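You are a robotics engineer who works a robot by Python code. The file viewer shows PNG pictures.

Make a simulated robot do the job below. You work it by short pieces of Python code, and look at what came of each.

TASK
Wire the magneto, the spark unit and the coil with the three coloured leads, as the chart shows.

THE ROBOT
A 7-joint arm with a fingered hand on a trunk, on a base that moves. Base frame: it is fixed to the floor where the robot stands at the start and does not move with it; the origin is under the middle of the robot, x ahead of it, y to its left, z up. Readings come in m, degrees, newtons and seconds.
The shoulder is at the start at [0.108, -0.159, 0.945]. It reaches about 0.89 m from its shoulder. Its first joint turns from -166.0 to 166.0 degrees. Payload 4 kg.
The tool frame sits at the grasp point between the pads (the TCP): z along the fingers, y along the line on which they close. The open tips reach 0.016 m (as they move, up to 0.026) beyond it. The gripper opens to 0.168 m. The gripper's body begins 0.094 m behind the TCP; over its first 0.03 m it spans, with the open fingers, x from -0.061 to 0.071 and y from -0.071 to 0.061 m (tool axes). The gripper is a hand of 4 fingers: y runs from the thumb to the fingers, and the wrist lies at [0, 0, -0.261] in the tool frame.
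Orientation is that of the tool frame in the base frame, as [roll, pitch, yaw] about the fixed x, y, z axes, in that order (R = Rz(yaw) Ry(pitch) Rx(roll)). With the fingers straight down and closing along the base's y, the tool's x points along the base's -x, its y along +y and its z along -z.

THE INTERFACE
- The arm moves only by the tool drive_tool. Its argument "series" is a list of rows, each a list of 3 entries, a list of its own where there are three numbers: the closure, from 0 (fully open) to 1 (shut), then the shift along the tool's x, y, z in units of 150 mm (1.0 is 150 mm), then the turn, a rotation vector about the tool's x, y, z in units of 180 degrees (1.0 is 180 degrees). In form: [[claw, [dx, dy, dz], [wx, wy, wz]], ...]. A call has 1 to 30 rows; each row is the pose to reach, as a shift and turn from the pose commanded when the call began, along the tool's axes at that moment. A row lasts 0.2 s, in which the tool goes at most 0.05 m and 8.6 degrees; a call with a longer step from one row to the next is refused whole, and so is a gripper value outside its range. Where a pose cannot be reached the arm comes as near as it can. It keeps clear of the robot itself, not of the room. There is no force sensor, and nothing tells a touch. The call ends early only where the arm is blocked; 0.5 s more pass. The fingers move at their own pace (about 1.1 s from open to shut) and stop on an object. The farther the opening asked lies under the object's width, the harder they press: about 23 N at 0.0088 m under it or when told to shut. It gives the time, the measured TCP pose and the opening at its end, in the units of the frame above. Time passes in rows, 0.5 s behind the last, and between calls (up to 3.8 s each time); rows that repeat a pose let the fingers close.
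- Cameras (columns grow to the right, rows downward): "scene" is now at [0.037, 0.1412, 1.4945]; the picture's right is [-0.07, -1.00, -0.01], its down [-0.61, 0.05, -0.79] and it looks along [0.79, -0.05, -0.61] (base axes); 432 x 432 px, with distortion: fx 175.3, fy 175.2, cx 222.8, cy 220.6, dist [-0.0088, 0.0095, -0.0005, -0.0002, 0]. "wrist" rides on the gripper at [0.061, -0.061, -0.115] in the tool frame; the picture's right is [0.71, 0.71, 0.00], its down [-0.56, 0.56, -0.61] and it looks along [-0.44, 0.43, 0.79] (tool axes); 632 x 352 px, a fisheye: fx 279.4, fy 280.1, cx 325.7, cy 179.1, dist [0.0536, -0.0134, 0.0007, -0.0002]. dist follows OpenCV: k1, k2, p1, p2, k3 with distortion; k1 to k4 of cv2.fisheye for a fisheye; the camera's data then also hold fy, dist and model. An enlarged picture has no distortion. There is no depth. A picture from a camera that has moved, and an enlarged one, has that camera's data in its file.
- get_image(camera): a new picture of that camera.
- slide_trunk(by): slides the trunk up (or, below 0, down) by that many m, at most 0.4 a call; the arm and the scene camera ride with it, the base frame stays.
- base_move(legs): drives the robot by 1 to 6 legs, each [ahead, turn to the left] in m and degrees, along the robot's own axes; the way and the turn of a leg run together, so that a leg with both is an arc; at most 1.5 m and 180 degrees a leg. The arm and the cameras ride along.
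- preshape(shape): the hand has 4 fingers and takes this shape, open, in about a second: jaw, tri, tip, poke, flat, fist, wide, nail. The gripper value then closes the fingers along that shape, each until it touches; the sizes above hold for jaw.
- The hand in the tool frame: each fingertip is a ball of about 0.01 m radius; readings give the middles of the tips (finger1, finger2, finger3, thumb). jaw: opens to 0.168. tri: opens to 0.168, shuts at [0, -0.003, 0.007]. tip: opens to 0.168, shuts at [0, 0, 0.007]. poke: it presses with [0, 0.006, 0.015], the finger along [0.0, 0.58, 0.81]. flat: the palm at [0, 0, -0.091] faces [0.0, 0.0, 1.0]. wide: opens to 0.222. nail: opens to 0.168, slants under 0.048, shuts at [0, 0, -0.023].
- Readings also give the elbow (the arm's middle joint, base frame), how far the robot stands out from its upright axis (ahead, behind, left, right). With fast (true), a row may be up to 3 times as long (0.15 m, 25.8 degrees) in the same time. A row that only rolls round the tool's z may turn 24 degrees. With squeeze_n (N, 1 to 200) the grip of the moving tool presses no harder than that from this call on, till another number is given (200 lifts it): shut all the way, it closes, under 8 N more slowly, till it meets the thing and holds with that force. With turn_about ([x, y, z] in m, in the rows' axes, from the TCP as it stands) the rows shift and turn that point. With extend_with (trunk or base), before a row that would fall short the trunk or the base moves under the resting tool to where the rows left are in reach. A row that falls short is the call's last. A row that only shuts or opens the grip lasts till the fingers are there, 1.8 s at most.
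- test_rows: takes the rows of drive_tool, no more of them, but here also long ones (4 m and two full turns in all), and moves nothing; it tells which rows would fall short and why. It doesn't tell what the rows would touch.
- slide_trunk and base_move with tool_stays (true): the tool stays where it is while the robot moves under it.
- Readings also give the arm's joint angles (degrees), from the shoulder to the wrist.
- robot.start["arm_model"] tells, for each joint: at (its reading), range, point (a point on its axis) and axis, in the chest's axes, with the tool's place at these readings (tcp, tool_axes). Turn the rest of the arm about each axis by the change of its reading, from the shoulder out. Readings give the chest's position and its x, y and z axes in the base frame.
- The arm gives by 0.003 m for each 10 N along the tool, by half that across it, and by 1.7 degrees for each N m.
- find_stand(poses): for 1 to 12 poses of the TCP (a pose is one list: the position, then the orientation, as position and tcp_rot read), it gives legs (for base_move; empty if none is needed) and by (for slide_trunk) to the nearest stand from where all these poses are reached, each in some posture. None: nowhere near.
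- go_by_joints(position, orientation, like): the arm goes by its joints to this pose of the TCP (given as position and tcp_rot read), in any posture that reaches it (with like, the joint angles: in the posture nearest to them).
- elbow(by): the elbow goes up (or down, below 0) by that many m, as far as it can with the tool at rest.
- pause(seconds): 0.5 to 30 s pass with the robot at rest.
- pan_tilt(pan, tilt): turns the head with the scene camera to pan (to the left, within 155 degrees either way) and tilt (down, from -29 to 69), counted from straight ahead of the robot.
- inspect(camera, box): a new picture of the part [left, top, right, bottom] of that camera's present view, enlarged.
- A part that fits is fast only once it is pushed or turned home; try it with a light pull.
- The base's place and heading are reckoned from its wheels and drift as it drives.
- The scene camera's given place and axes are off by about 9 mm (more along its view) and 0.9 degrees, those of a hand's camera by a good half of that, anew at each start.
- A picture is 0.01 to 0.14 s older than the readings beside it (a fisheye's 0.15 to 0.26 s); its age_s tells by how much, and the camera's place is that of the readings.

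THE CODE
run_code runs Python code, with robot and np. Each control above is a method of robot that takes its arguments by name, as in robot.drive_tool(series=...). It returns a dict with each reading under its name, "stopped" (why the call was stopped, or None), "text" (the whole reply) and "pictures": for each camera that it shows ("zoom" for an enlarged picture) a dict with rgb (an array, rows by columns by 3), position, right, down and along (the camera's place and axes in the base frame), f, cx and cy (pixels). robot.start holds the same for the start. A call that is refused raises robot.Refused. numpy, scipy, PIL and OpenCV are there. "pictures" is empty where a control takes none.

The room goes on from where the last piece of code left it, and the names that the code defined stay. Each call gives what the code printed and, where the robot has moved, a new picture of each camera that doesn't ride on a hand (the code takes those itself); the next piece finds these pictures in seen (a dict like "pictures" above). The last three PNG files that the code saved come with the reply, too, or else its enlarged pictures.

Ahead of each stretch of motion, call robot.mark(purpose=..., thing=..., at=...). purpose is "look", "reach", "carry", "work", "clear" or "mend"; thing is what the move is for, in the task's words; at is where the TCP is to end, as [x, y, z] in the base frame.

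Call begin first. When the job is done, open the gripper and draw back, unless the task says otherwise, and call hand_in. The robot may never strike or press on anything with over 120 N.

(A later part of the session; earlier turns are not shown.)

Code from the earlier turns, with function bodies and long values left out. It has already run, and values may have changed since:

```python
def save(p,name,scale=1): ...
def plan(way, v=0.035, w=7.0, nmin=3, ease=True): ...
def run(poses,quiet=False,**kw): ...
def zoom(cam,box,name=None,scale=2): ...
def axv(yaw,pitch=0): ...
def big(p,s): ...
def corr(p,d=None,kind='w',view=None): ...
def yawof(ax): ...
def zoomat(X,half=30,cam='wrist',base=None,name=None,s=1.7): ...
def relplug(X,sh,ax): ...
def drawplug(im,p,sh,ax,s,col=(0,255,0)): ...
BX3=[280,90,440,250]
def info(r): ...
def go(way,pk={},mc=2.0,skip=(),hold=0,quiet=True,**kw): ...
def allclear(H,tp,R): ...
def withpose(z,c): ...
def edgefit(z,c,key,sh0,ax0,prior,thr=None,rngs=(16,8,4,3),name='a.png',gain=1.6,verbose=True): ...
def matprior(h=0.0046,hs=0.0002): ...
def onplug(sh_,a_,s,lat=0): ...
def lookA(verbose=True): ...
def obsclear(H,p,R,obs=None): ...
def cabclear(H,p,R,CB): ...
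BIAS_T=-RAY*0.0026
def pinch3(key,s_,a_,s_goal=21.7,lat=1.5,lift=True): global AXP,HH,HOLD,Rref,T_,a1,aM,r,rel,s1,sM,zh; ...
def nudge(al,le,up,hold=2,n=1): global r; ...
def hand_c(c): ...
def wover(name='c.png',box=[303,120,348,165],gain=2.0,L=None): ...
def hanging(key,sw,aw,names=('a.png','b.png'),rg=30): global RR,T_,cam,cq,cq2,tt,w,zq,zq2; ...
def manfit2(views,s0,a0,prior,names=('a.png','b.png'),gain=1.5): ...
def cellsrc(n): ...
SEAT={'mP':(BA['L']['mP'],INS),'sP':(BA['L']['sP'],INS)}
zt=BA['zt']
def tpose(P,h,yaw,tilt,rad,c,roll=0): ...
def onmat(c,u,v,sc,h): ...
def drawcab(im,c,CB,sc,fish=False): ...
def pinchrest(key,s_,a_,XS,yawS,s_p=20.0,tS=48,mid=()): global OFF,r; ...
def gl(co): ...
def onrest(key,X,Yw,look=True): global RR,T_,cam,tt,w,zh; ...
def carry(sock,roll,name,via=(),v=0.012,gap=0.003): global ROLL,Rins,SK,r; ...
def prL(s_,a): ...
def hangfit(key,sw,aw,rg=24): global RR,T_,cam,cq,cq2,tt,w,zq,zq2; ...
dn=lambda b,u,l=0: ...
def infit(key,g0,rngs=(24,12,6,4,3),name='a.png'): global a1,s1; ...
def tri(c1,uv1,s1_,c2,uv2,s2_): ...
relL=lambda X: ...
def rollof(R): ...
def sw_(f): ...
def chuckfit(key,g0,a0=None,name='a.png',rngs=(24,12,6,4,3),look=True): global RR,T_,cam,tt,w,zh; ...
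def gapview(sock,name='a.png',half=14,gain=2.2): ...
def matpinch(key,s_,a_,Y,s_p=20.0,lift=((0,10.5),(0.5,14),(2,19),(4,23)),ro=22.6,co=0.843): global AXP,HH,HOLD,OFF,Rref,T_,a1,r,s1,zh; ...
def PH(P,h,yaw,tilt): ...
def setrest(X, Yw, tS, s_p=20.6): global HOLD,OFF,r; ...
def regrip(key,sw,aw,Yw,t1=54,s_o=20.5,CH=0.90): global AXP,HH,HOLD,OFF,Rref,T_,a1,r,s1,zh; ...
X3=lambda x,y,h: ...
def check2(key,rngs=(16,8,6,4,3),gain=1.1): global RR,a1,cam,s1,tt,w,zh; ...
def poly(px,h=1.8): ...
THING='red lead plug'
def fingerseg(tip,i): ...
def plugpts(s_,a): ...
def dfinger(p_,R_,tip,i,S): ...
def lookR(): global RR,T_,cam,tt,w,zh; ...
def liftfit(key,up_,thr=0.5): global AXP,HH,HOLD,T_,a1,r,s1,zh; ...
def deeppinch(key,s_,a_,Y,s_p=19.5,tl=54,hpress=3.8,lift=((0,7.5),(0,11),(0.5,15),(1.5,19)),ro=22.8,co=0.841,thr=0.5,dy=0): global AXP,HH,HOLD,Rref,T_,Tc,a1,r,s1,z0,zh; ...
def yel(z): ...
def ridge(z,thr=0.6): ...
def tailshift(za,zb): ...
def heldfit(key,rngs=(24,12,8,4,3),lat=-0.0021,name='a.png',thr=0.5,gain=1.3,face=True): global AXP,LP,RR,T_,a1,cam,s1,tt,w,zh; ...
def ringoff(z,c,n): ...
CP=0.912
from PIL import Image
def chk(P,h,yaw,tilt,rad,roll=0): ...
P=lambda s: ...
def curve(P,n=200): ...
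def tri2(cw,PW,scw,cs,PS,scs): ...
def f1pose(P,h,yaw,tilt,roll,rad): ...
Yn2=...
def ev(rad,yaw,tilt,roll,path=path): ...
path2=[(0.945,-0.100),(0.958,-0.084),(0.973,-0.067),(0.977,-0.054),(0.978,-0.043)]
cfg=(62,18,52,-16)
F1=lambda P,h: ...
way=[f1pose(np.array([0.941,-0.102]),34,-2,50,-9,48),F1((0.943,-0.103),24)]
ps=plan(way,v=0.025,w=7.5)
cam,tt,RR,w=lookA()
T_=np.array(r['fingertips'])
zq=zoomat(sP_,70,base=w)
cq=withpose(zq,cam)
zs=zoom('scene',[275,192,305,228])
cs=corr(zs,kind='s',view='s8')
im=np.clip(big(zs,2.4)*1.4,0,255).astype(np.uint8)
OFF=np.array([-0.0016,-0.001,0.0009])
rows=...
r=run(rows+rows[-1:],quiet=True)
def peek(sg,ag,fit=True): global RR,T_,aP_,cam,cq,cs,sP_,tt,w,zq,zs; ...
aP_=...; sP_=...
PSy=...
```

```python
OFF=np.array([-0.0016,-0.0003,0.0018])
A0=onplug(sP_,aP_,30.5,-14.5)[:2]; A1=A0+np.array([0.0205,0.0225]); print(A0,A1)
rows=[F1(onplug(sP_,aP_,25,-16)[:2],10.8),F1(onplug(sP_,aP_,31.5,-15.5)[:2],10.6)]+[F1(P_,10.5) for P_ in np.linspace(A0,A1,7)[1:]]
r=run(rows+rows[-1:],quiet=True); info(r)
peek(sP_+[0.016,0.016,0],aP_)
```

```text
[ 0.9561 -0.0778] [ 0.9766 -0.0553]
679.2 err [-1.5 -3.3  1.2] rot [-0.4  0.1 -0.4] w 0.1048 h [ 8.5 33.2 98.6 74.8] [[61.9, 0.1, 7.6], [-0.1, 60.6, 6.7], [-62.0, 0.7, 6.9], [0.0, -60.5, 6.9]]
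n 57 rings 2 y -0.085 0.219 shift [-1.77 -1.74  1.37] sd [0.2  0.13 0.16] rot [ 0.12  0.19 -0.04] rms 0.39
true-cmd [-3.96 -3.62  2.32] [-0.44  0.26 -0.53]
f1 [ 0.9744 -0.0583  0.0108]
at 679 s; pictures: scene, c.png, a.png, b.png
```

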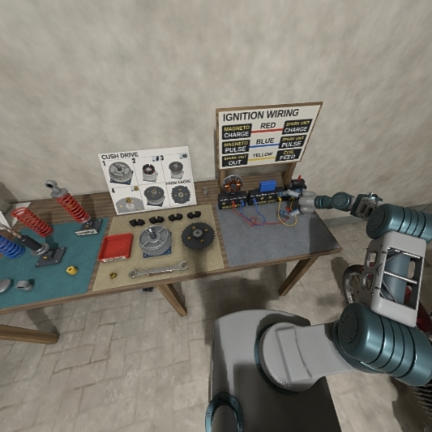

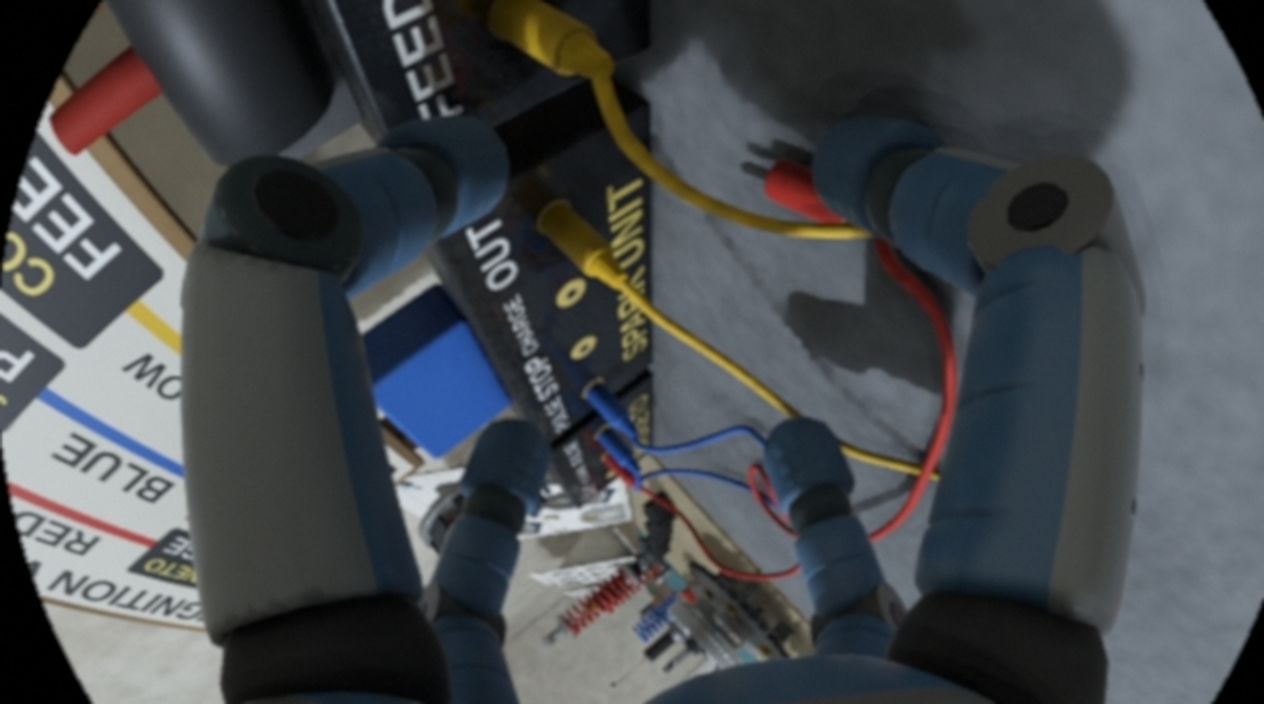

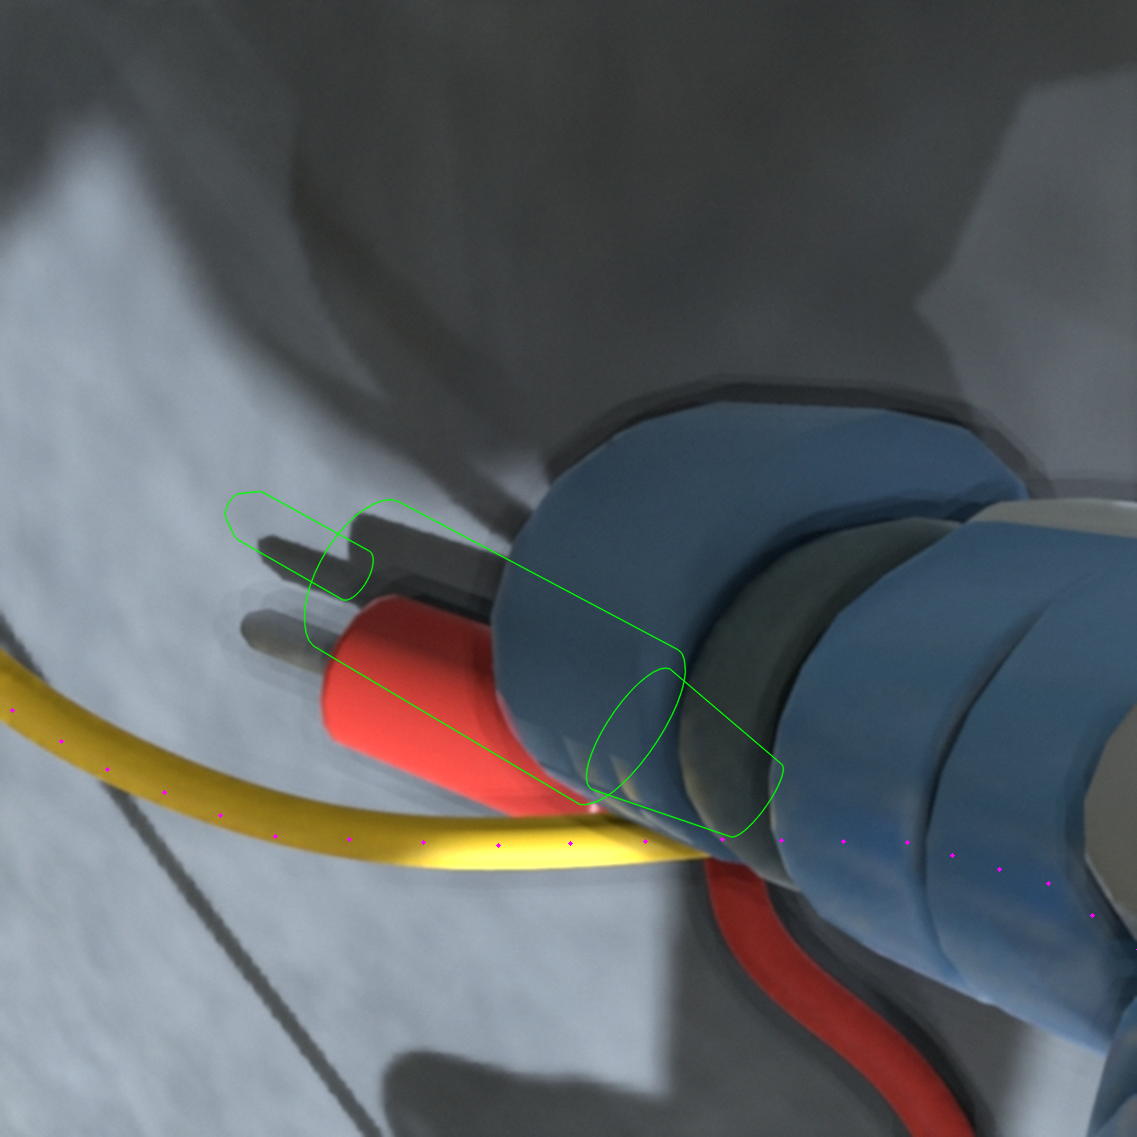

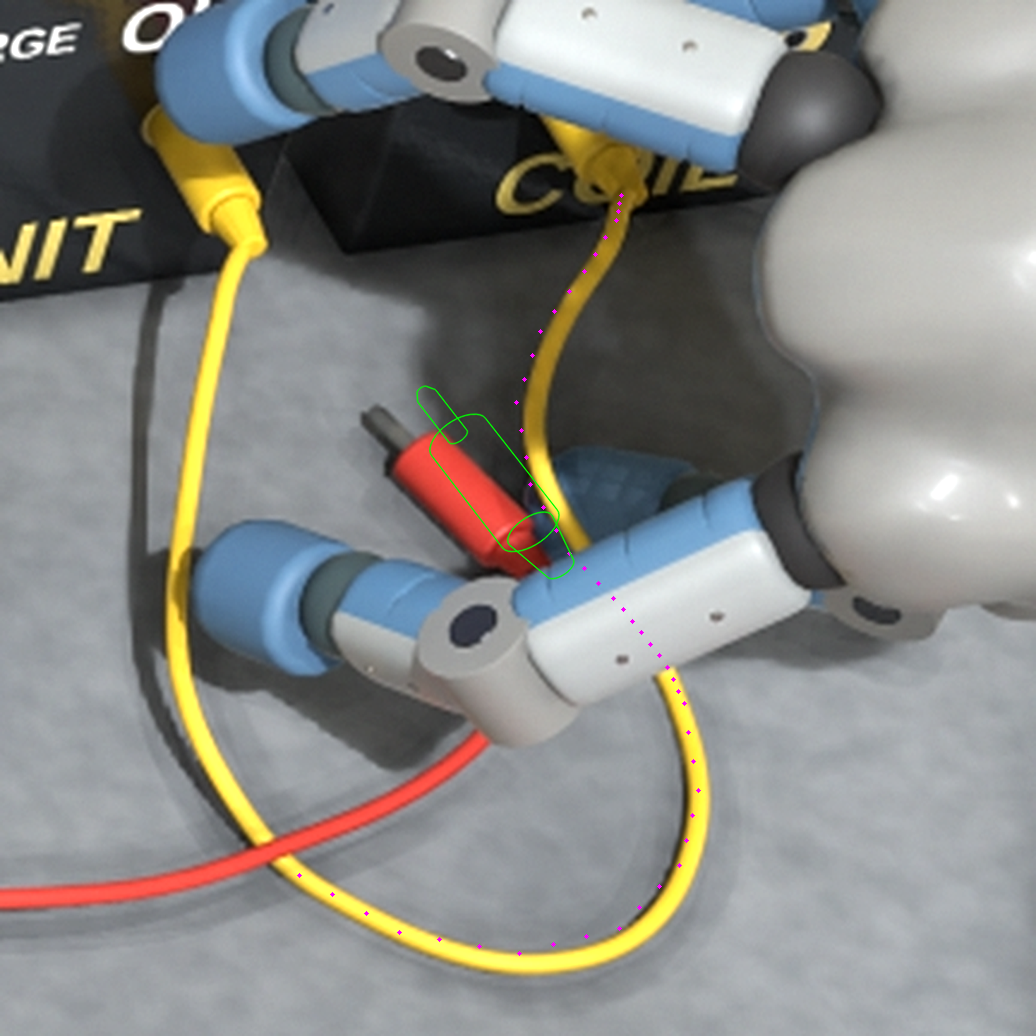

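```python
try:
    sP_,aP_=edgefit(zq,cq,'r',np.array([0.998,-0.038,zt+0.0059]),axv(15,0),matprior(0.0059,0.0004),rngs=(30,20,12,6,4),name=None,thr=0.55)
    print('f1 rel',relplug(tt+RR.apply(T_[0]+BIAS_T),sP_,aP_).round(1),'tail',sP_-aP_*0.035)
except Exception as ex: print(ex)
OFF=np.array([-0.0022,-0.0012,0.0010])
A0=np.array([0.9744,-0.0575]); A1=np.array([0.968,-0.036])
rows=[F1(P_,10.9) for P_ in np.linspace(A0,A1,7)[1:]]
print([min(obsclear(hand_c(c),p+OFF,R,SEAT).values()) for p,R,c in rows],[allclear(hand_c(c),p+OFF,R) for p,R,c in rows[::5]])
r=run(rows+rows[-1:],quiet=True); info(r)
peek(sP_+[0.0,0.008,0],axv(-15,0))
```

```text
sh [997.56 -36.93 809.08] yaw,pitch [16.2  0. ] sd [0.29 0.47 0.4  0.61 0.3 ] n 33 rms 0.053 tip [1010.42  -33.2   809.08] s23 [975.47 -43.35 809.08]
f1 rel [ 28.2 -14.1   4.9] tail [ 0.9639 -0.0467  0.8091]
[23.6, 25.7, 28.1, 30.6, 33.3, 32.7] [{'table': np.float64(-0.0), 'coilbox': np.float64(14.5)}, {'table': np.float64(-0.0)}]
680.6 err [-1.8 -1.6  1. ] rot [-0.3 -0.1 -0.3] w 0.105 h [ 9.4 34.2 99.8 75.8] [[61.9, 0.1, 7.6], [-0.1, 60.6, 6.7], [-62.0, 0.7, 6.9], [0.0, -60.5, 6.9]]
n 52 rings 2 y -0.067 0.226 shift [0.27 0.45 1.2 ] sd [0.22 0.14 0.19] rot [-0.06  0.19 -0.01] rms 0.43
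true-cmd [-0.1  -2.37  1.46] [-0.35  0.06 -0.35]
f1 [ 0.9705 -0.0368  0.011 ]
at 681 s; pictures: scene, c.png, a.png, b.png
```

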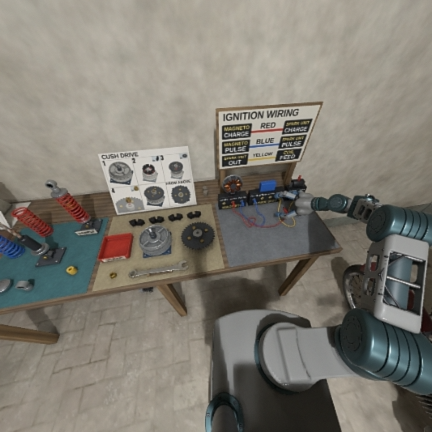

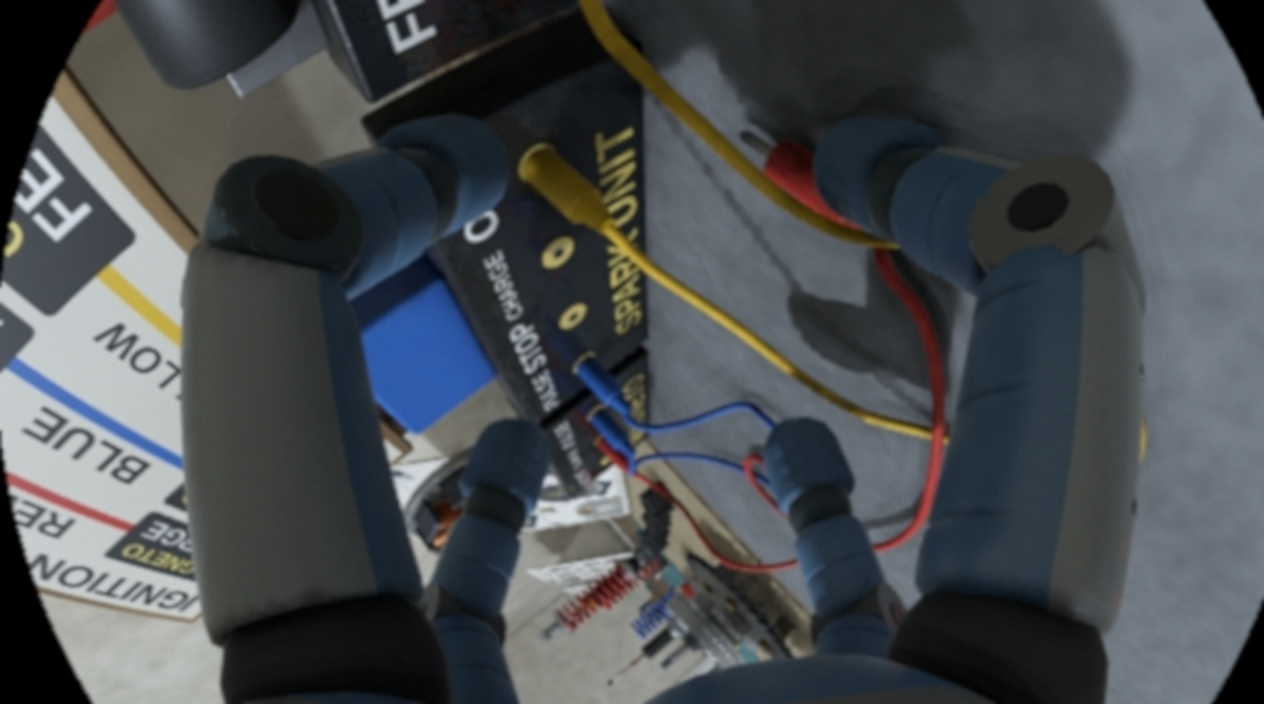

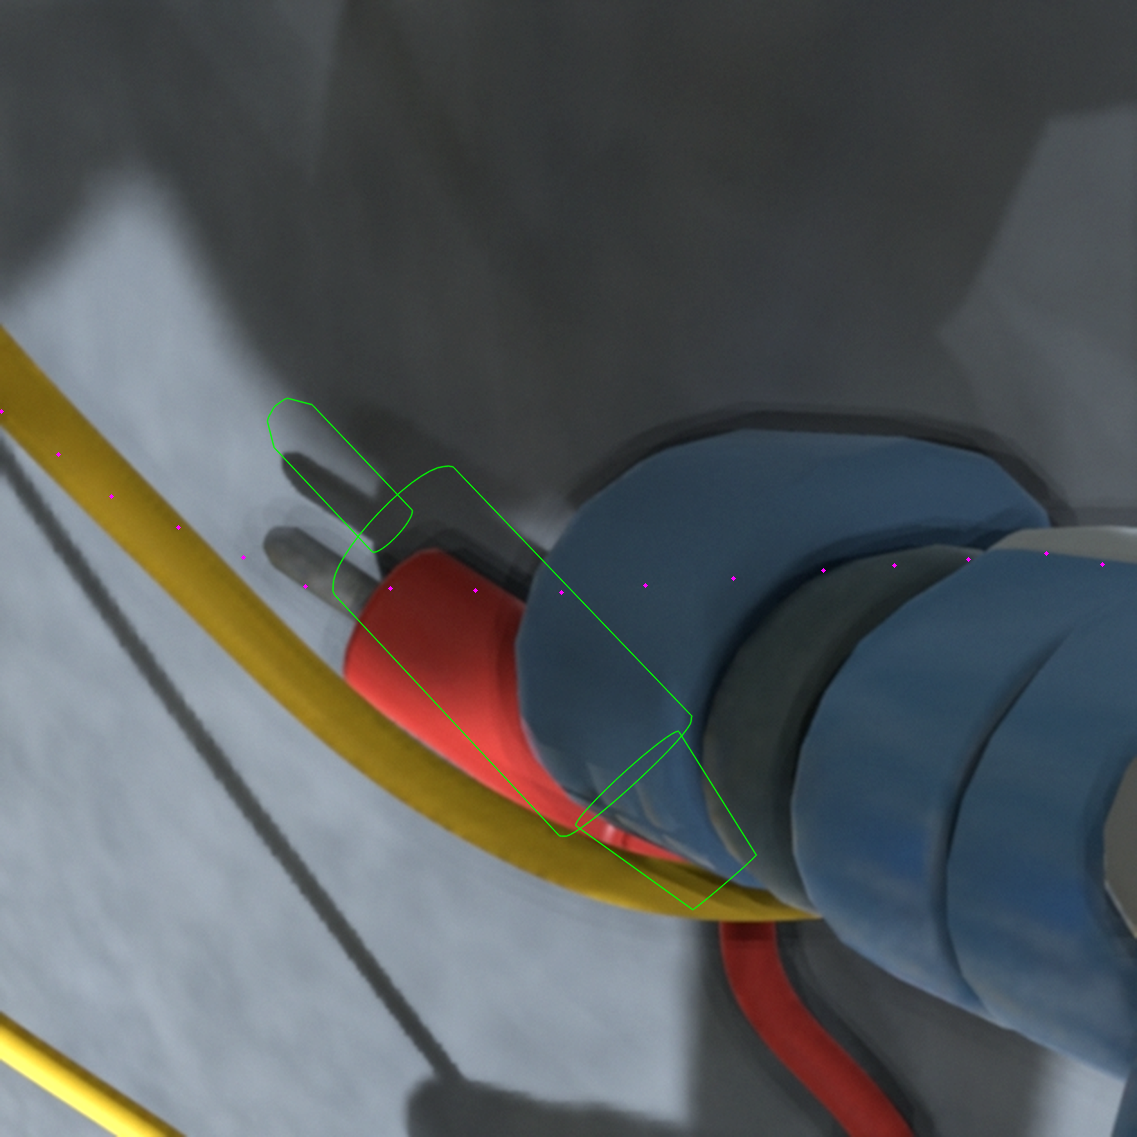

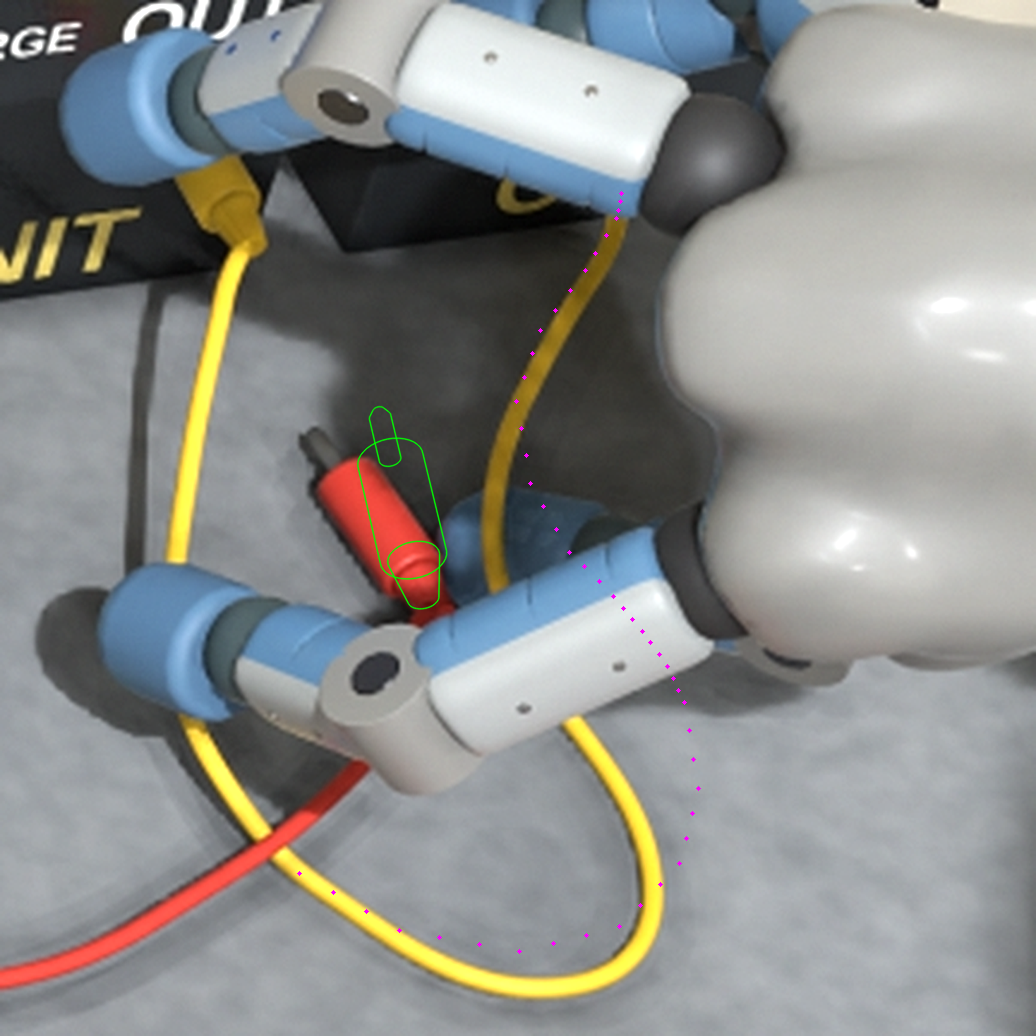

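```python
OFF=np.array([-0.0005,-0.0015,0.0012])
A0=np.array([0.9705,-0.0368]); A1=np.array([0.9625,-0.0235])
rows=[F1(P_,10.9) for P_ in np.linspace(A0,A1,5)[1:]]; rows+=rows[-1:]
back=[F1(P_,h) for P_,h in (((0.962,-0.028),11.3),((0.962,-0.037),11.6),((0.962,-0.048),12),((0.961,-0.060),12.5),((0.959,-0.069),15),((0.956,-0.073),22),((0.953,-0.072),31),((0.952,-0.070),35))]
print([min(obsclear(hand_c(c),p+OFF,R,SEAT).values()) for p,R,c in rows+back])
r=run(rows+back,quiet=True); info(r)
peek(np.array([0.992,-0.015,zt+0.0059]),axv(-12,0))
```

```text
[30.9, 29.0, 27.4, 26.1, 26.1, 29.1, 35.2, 29.8, 24.0, 23.9, 30.7, 40.2, 44.5]
683.6 err [-0.7 -1.6  0.1] rot [-0.  -0.  -0.4] w 0.105 h [ 32.3  57.4 123.   98.6] [[61.9, 0.1, 7.6], [-0.1, 60.6, 6.7], [-62.0, 0.7, 6.9], [0.0, -60.5, 6.9]]
n 59 rings 2 y -0.079 0.284 shift [-0.34  0.88  0.22] sd [0.24 0.13 0.19] rot [0.08 0.08 0.09] rms 0.42
true-cmd [-1.41 -0.55  0.52] [-0.04  0.1  -0.4 ]
f1 [ 0.9515 -0.0684  0.0338]
at 684 s; pictures: scene, c.png, a.png, b.png
```

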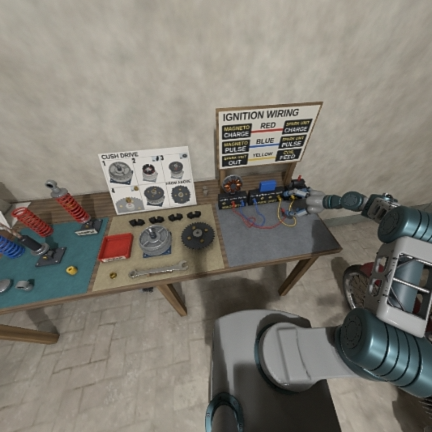

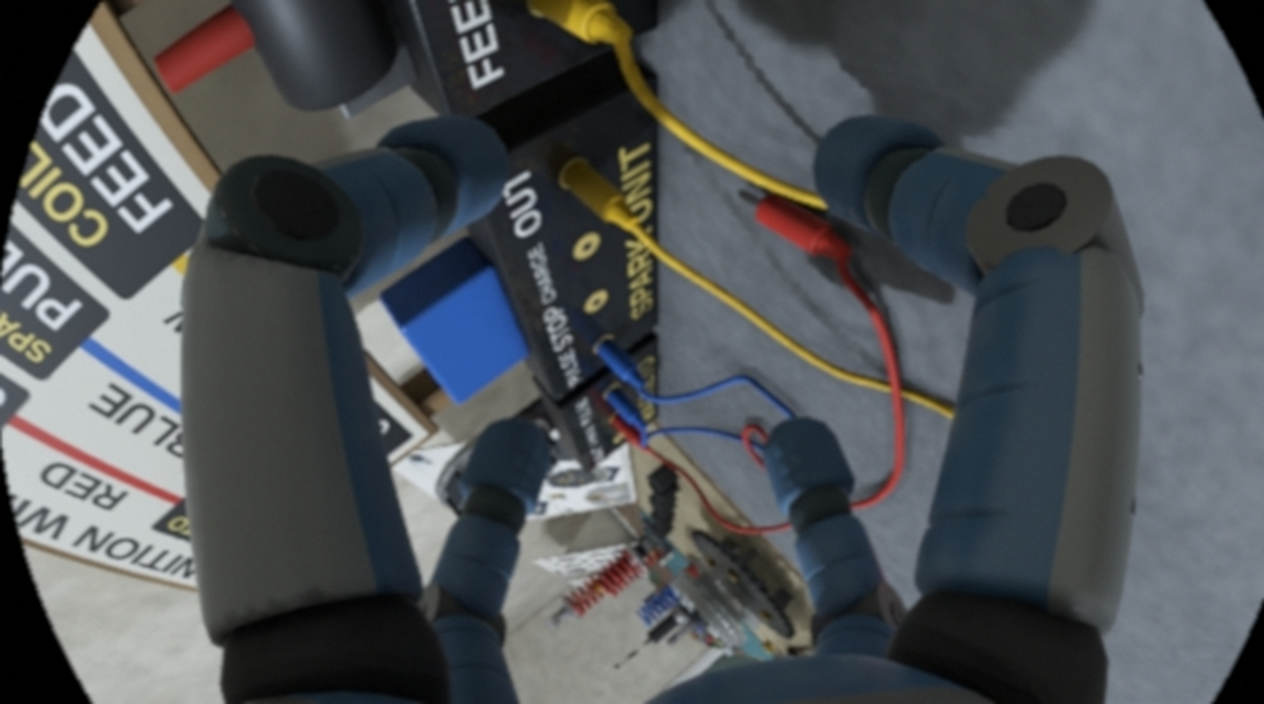

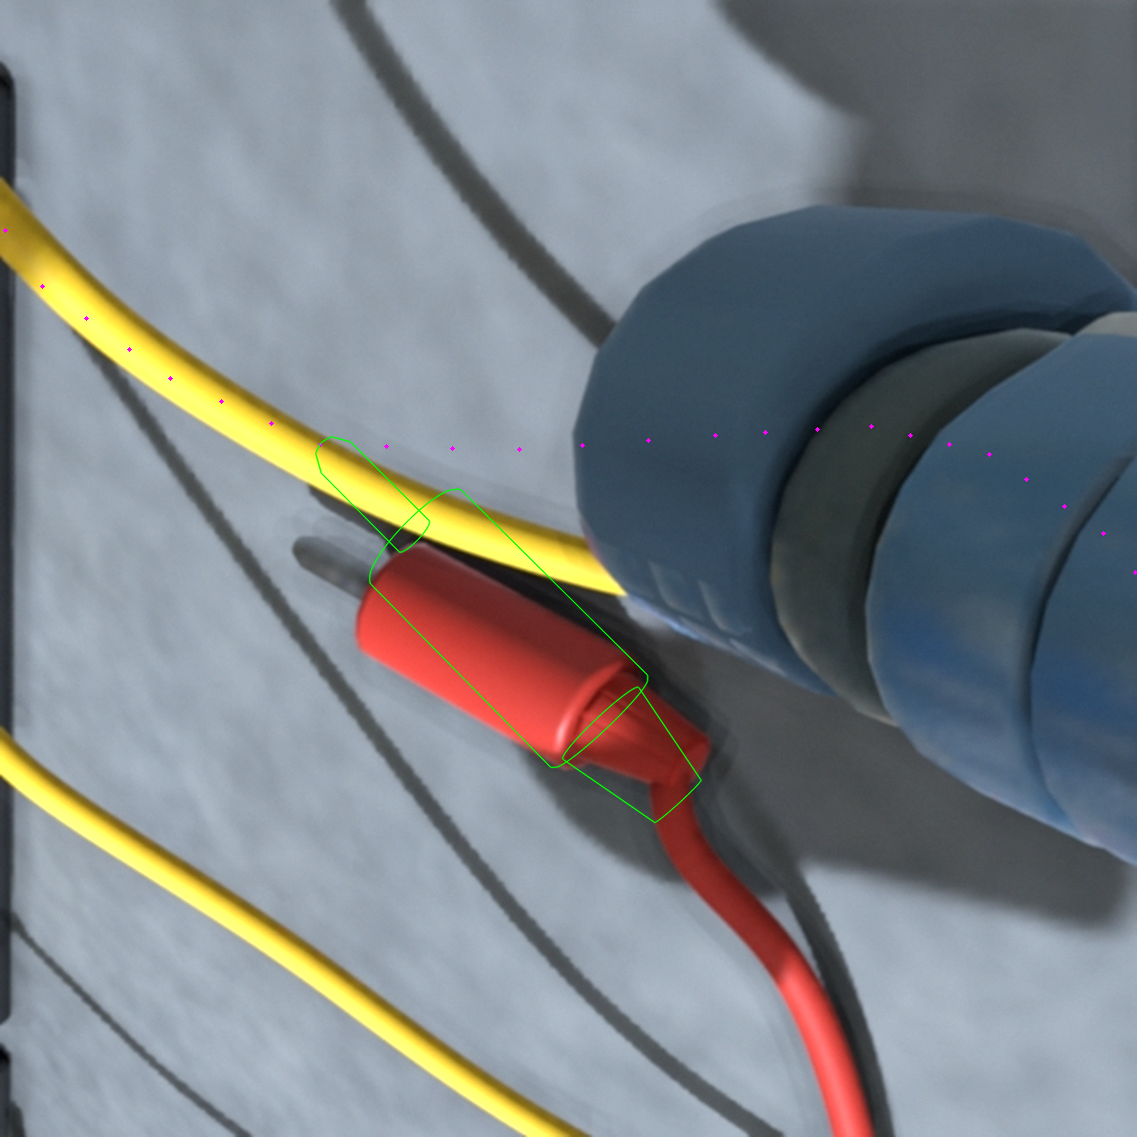

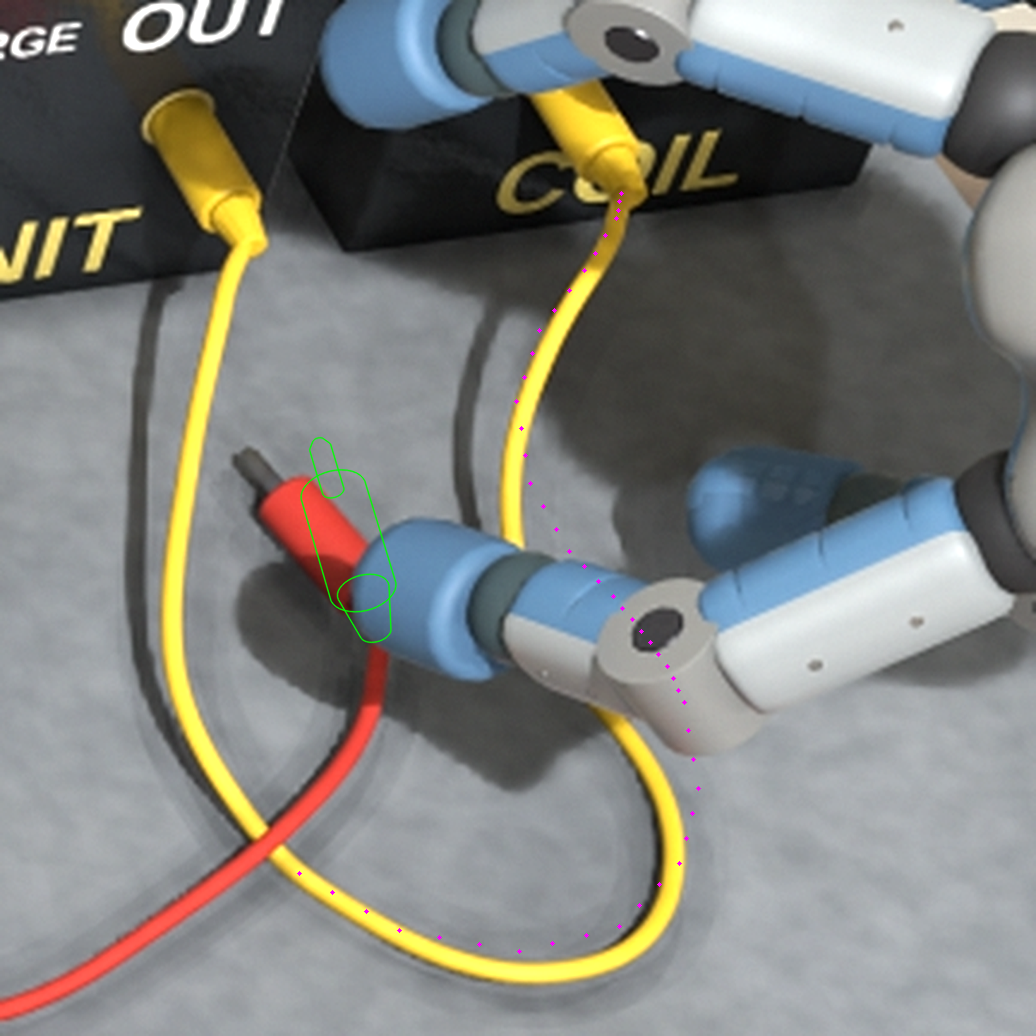

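```python
sP_,aP_=edgefit(zq,cq,'r',np.array([0.990,-0.006,zt+0.0059]),axv(10,0),matprior(0.0059,0.0004),rngs=(40,30,20,12,6,4),name='a.png',thr=0.5)
print('tail',sP_-aP_*0.035,'AXP',sP_-aP_*0.021)
PSy=[(622,190),(607,245),(565,320),(530,400),(513,480),(513,545),(535,610),(575,675),(615,722),(655,790),(673,860),(655,925),(600,962),(520,971),(420,945),(320,885)]
Yn=tri2(cq,[(5,225),(100,315),(200,390),(320,462),(450,520),(580,563)],1.8,cs,PSy,2.4)
PS1=[(240,262),(215,360),(192,470),(175,580),(175,680),(200,760),(255,835),(320,885),(420,945)]
Y1n=tri2(cq,[(5,755),(150,858),(300,965),(450,1075),(540,1128)],1.8,cs,PS1,2.4)
zw=zoom('wrist',[380,130,520,270]); cw_=withpose(zw,cam); save(zw,'c.png',1.8)
zo=zoom('scene',[230,175,320,265],'b.png',2.8); co_=corr(zo,kind='s',view='s8')
```

```text
sh [992.53  -6.04 809.03] yaw,pitch [10.2 -0. ] sd [0.16 0.33 0.25 0.36 0.28] n 64 rms 0.064 tip [1005.71   -3.66  809.03] s23 [969.89 -10.11 809.04]
tail [ 0.9581 -0.0122  0.809 ] AXP [ 0.9719 -0.0098  0.809 ]
(5, 225) [ 1.004  -0.0624  0.0467] miss 0.1 22
(100, 315) [ 0.9983 -0.0561  0.0426] miss 0.1 39
(200, 390) [ 0.9926 -0.0499  0.0374] miss 0.0 57
(320, 462) [ 0.9852 -0.0439  0.0308] miss 0.1 78
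(450, 520) [ 0.977  -0.0392  0.0237] miss 0.1 100
(580, 563) [ 0.9684 -0.0363  0.0169] miss 0.1 121
(5, 755) [1.0115 0.0064 0.0415] miss 0.1 19
(150, 858) [0.9963 0.0154 0.0344] miss 0.1 66
(300, 965) [0.9797 0.0246 0.027 ] miss 0.2 117
(450, 1075) [0.9618 0.0333 0.0201] miss 0.2 169
(540, 1128) [0.9516 0.0368 0.0157] miss 0.1 199
at 684 s; pictures: a.png, c.png, b.png
```

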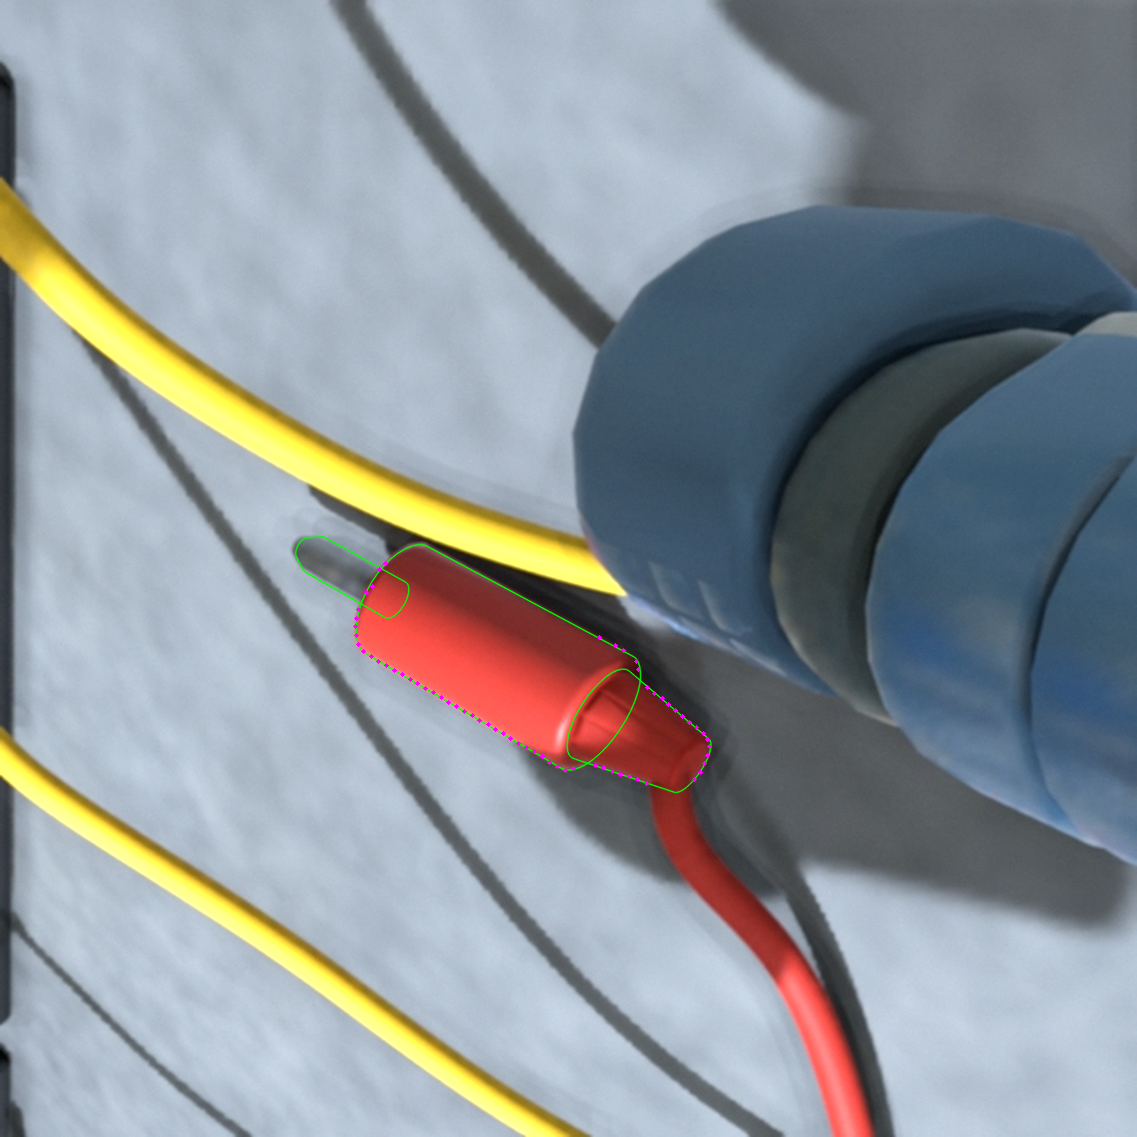

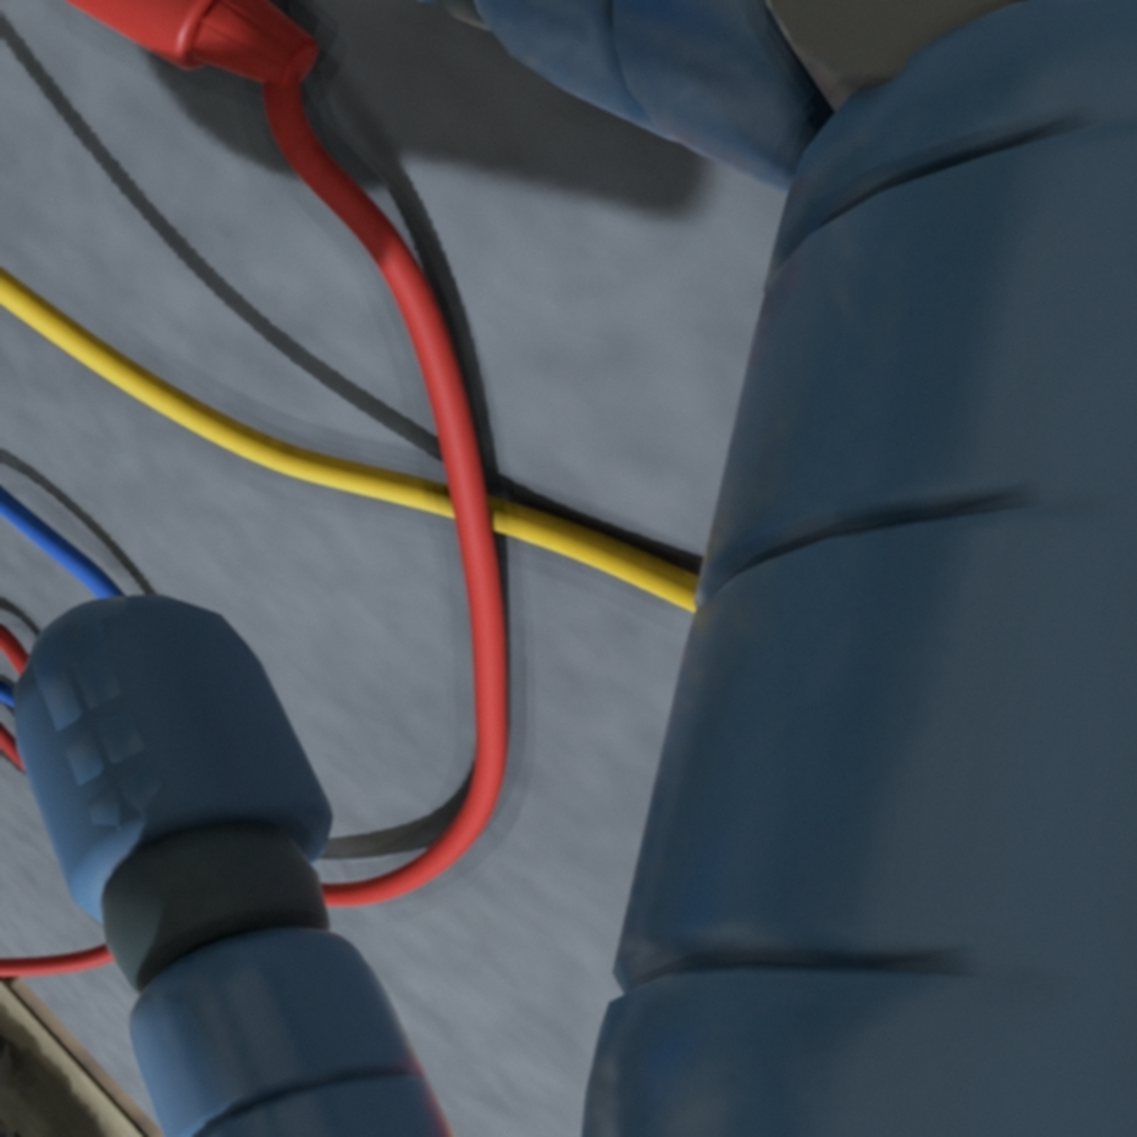

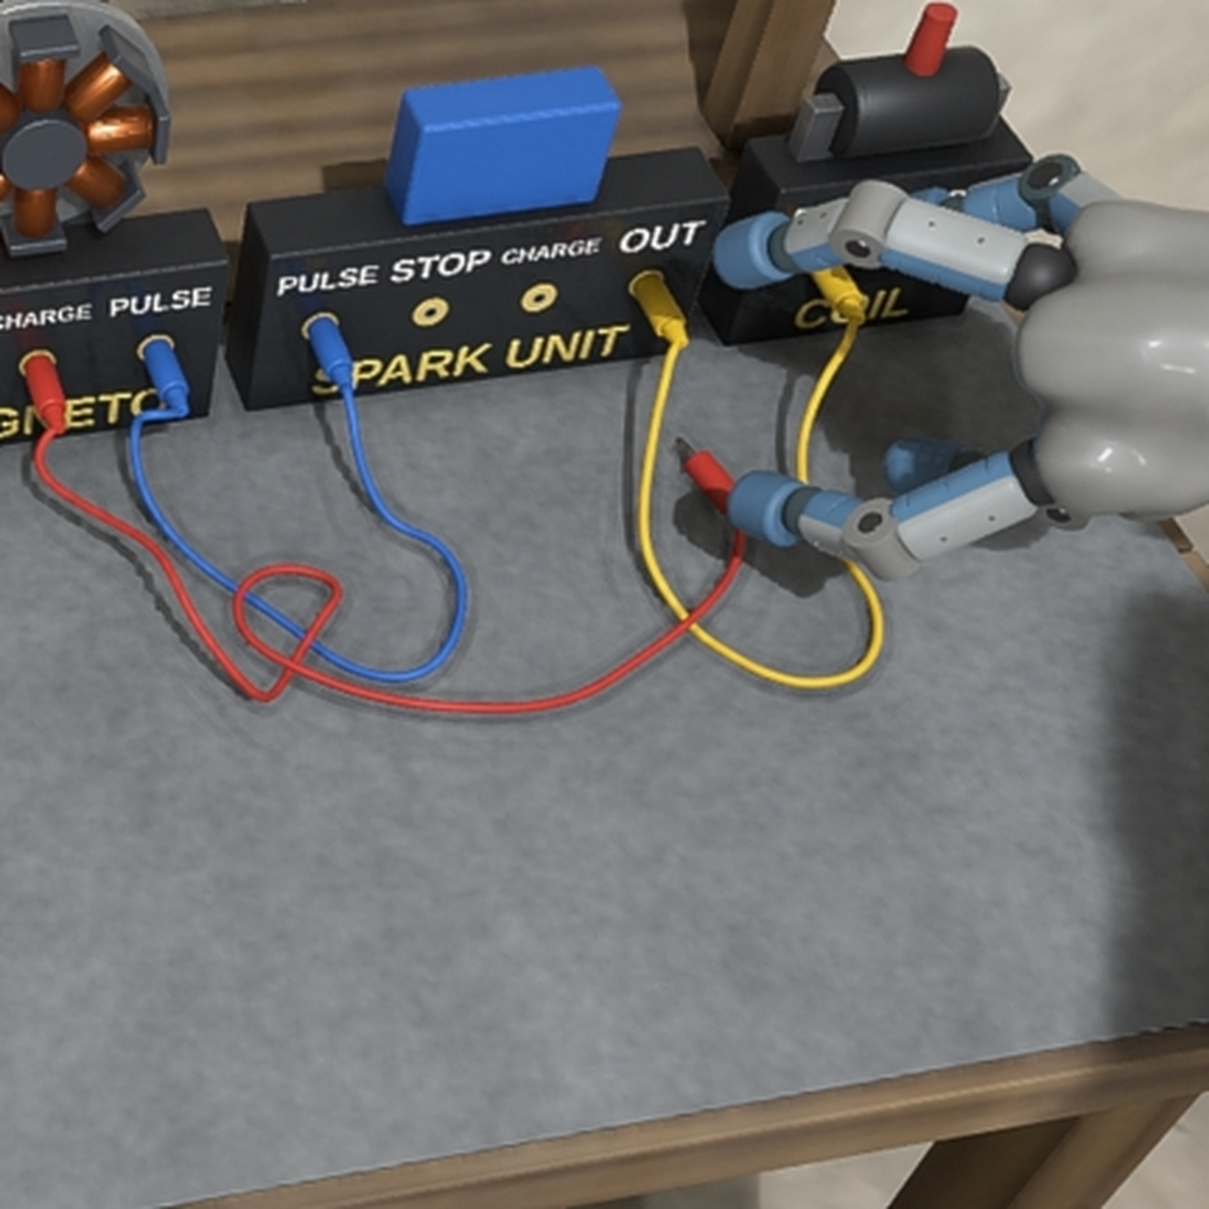

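```python
Yl=np.array([onmat(cs,u,v,2.4,h) for u,v,h in ((535,610,9),(575,675,5),(615,722,3.5),(655,790,4),(673,860,5),(655,925,4),(600,962,3),(520,971,2),(420,945,2),(320,885,2),(255,835,2))]); print((Yl-[0,0,zt]).round(4))
Y2=np.vstack([[1.0202,-0.0746,zt+0.0445],Yn,Yl[:7]]); Y1=np.vstack([[1.022,-0.001,zt+0.044],Y1n,[0.935,0.038,zt+0.007],Yl[:6:-1]])
OFF=np.array([-0.001,-0.0015,0.0003]); Y=yawof(aP_); P=lambda s:onplug(sP_,aP_,s)
way=[tpose(np.array([0.950,-0.018]),44,14,50,38,0.667,-7),tpose(P(26),30,Y,48,24,0.83),tpose(P(21.5),19,Y,48,22.6,0.841)]
ps=plan(way,v=0.014,w=6); print(len(ps),[min(obsclear(hand_c(c),p+OFF,R,SEAT).values()) for p,R,c in ps],[cabclear(hand_c(c),p+OFF,R,Y2) for p,R,c in ps],[cabclear(hand_c(c),p+OFF,R,Y1) for p,R,c in ps])
robot.mark(purpose='reach',thing=THING,at=list(tpose(P(20.3),8,Y,48,18.3,CP)[0]))
r=go(way,pk=dict(v=0.014,w=6),hold=1,mc=0.5,squeeze_n=200); print(r['joint angles'])
cam,tt,RR,w=lookA(); save(w,'b.png',2); T_=np.array(r['fingertips']); zh=zoom('wrist',BX3)
sA,aA=edgefit(zh,withpose(zh,cam),'r',sP_,aP_,matprior(0.0059,0.0006),rngs=(30,20,14,8,5,4),name='a.png',gain=1.4,thr=0.5)
print('balls rel',[relplug(tt+RR.apply(t+BIAS_T),sA,aA).round(1) for t in T_[:2]],'hand yaw',round(yawof(RR.apply([-1,-1,0])),1))
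zs=zoom('scene',[275,192,305,228]); cs=corr(zs,kind='s',view='s8'); im=np.clip(big(zs,2.4)*1.3,0,255).astype(np.uint8); drawcab(im,cs,Y2,2.4); Image.fromarray(im).save('c.png')
```

```text
[[ 0.9535 -0.0364  0.009 ]
 [ 0.9403 -0.0392  0.005 ]
 [ 0.9294 -0.0422  0.0035]
 [ 0.9126 -0.0415  0.004 ]
 [ 0.8962 -0.0364  0.005 ]
 [ 0.8839 -0.0272  0.004 ]
 [ 0.8789 -0.0147  0.003 ]
 [ 0.8805 -0.0009  0.002 ]
 [ 0.8895  0.0136  0.002 ]
 [ 0.9057  0.025   0.002 ]
 [ 0.9188  0.0316  0.002 ]]
7 [42.9, 43.1, 46.2, 34.7, 24.4, 20.1, 19.0] [24.9, 18.9, 13.8, 6.9, 2.4, -2.7, -5.4] [41.2, 34.8, 27.8, 18.4, 11.2, 3.2, -0.5]
rows 7 clearance (np.float64(5.7), 'table', 6)
685.7 err [-1.  -1.3  0.7] rot [ 0.1 -0.  -0.2] w 0.0271 h [25.1 25.  39.  40.3] [[14.5, -0.3, 2.1], [0.4, 14.3, 1.9], [-14.4, 0.4, 3.5], [-0.8, -17.0, 4.5]]
[91.4, -79.0, 49.1, 87.2, -24.9, 1.1, -158.9]
n 9 rings 1 y -0.079 0.09 shift [-0.79  0.78  0.94] sd [0.58 0.27 0.33] rot [ 0.16  0.01 -0.07] rms 0.53
true-cmd [-1.43 -1.04  0.01] [ 0.27  0.01 -0.23]
Traceback (most recent call last):
  File "code155", line 31, in <lambda>
    x0=x.copy(); so=least_squares(lambda d:f(x0+d-1),np.ones(5),diff_step=1e-2); x=x0+so.x-1
                                           ~^^^^^^^^
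  File "code155", line 29, in f
    s_,a=x[:3]*1e-3,axv(*x[3:]); e=udist(c,s_,a,U)*mm; e=np.sign(e)*gg*np.sqrt(np.log1p((e/gg)**2))
                                   ~~~~~^^^^^^^^^^
  File "code98", line 14, in udist
    b,rl,_=parts(sh,ax); return np.minimum(sdist(c,b,uv),sdist(c,rl,uv))
                                           ~~~~~^^^^^^^^
  File "code51", line 11, in sdist
    E=ConvexHull(projN(p,pts3)).equations; return (uv@E[:,:2].T+E[:,2]).max(1)
                                                   ~~^~~~~~~~~~
ValueError: matmul: Input operand 1 has a mismatch in its core dimension 0, with gufunc signature (n?,k),(k,m?)->(n?,m?) (size 2 is different from 0)
at 686 s; pictures: scene, b.png
```

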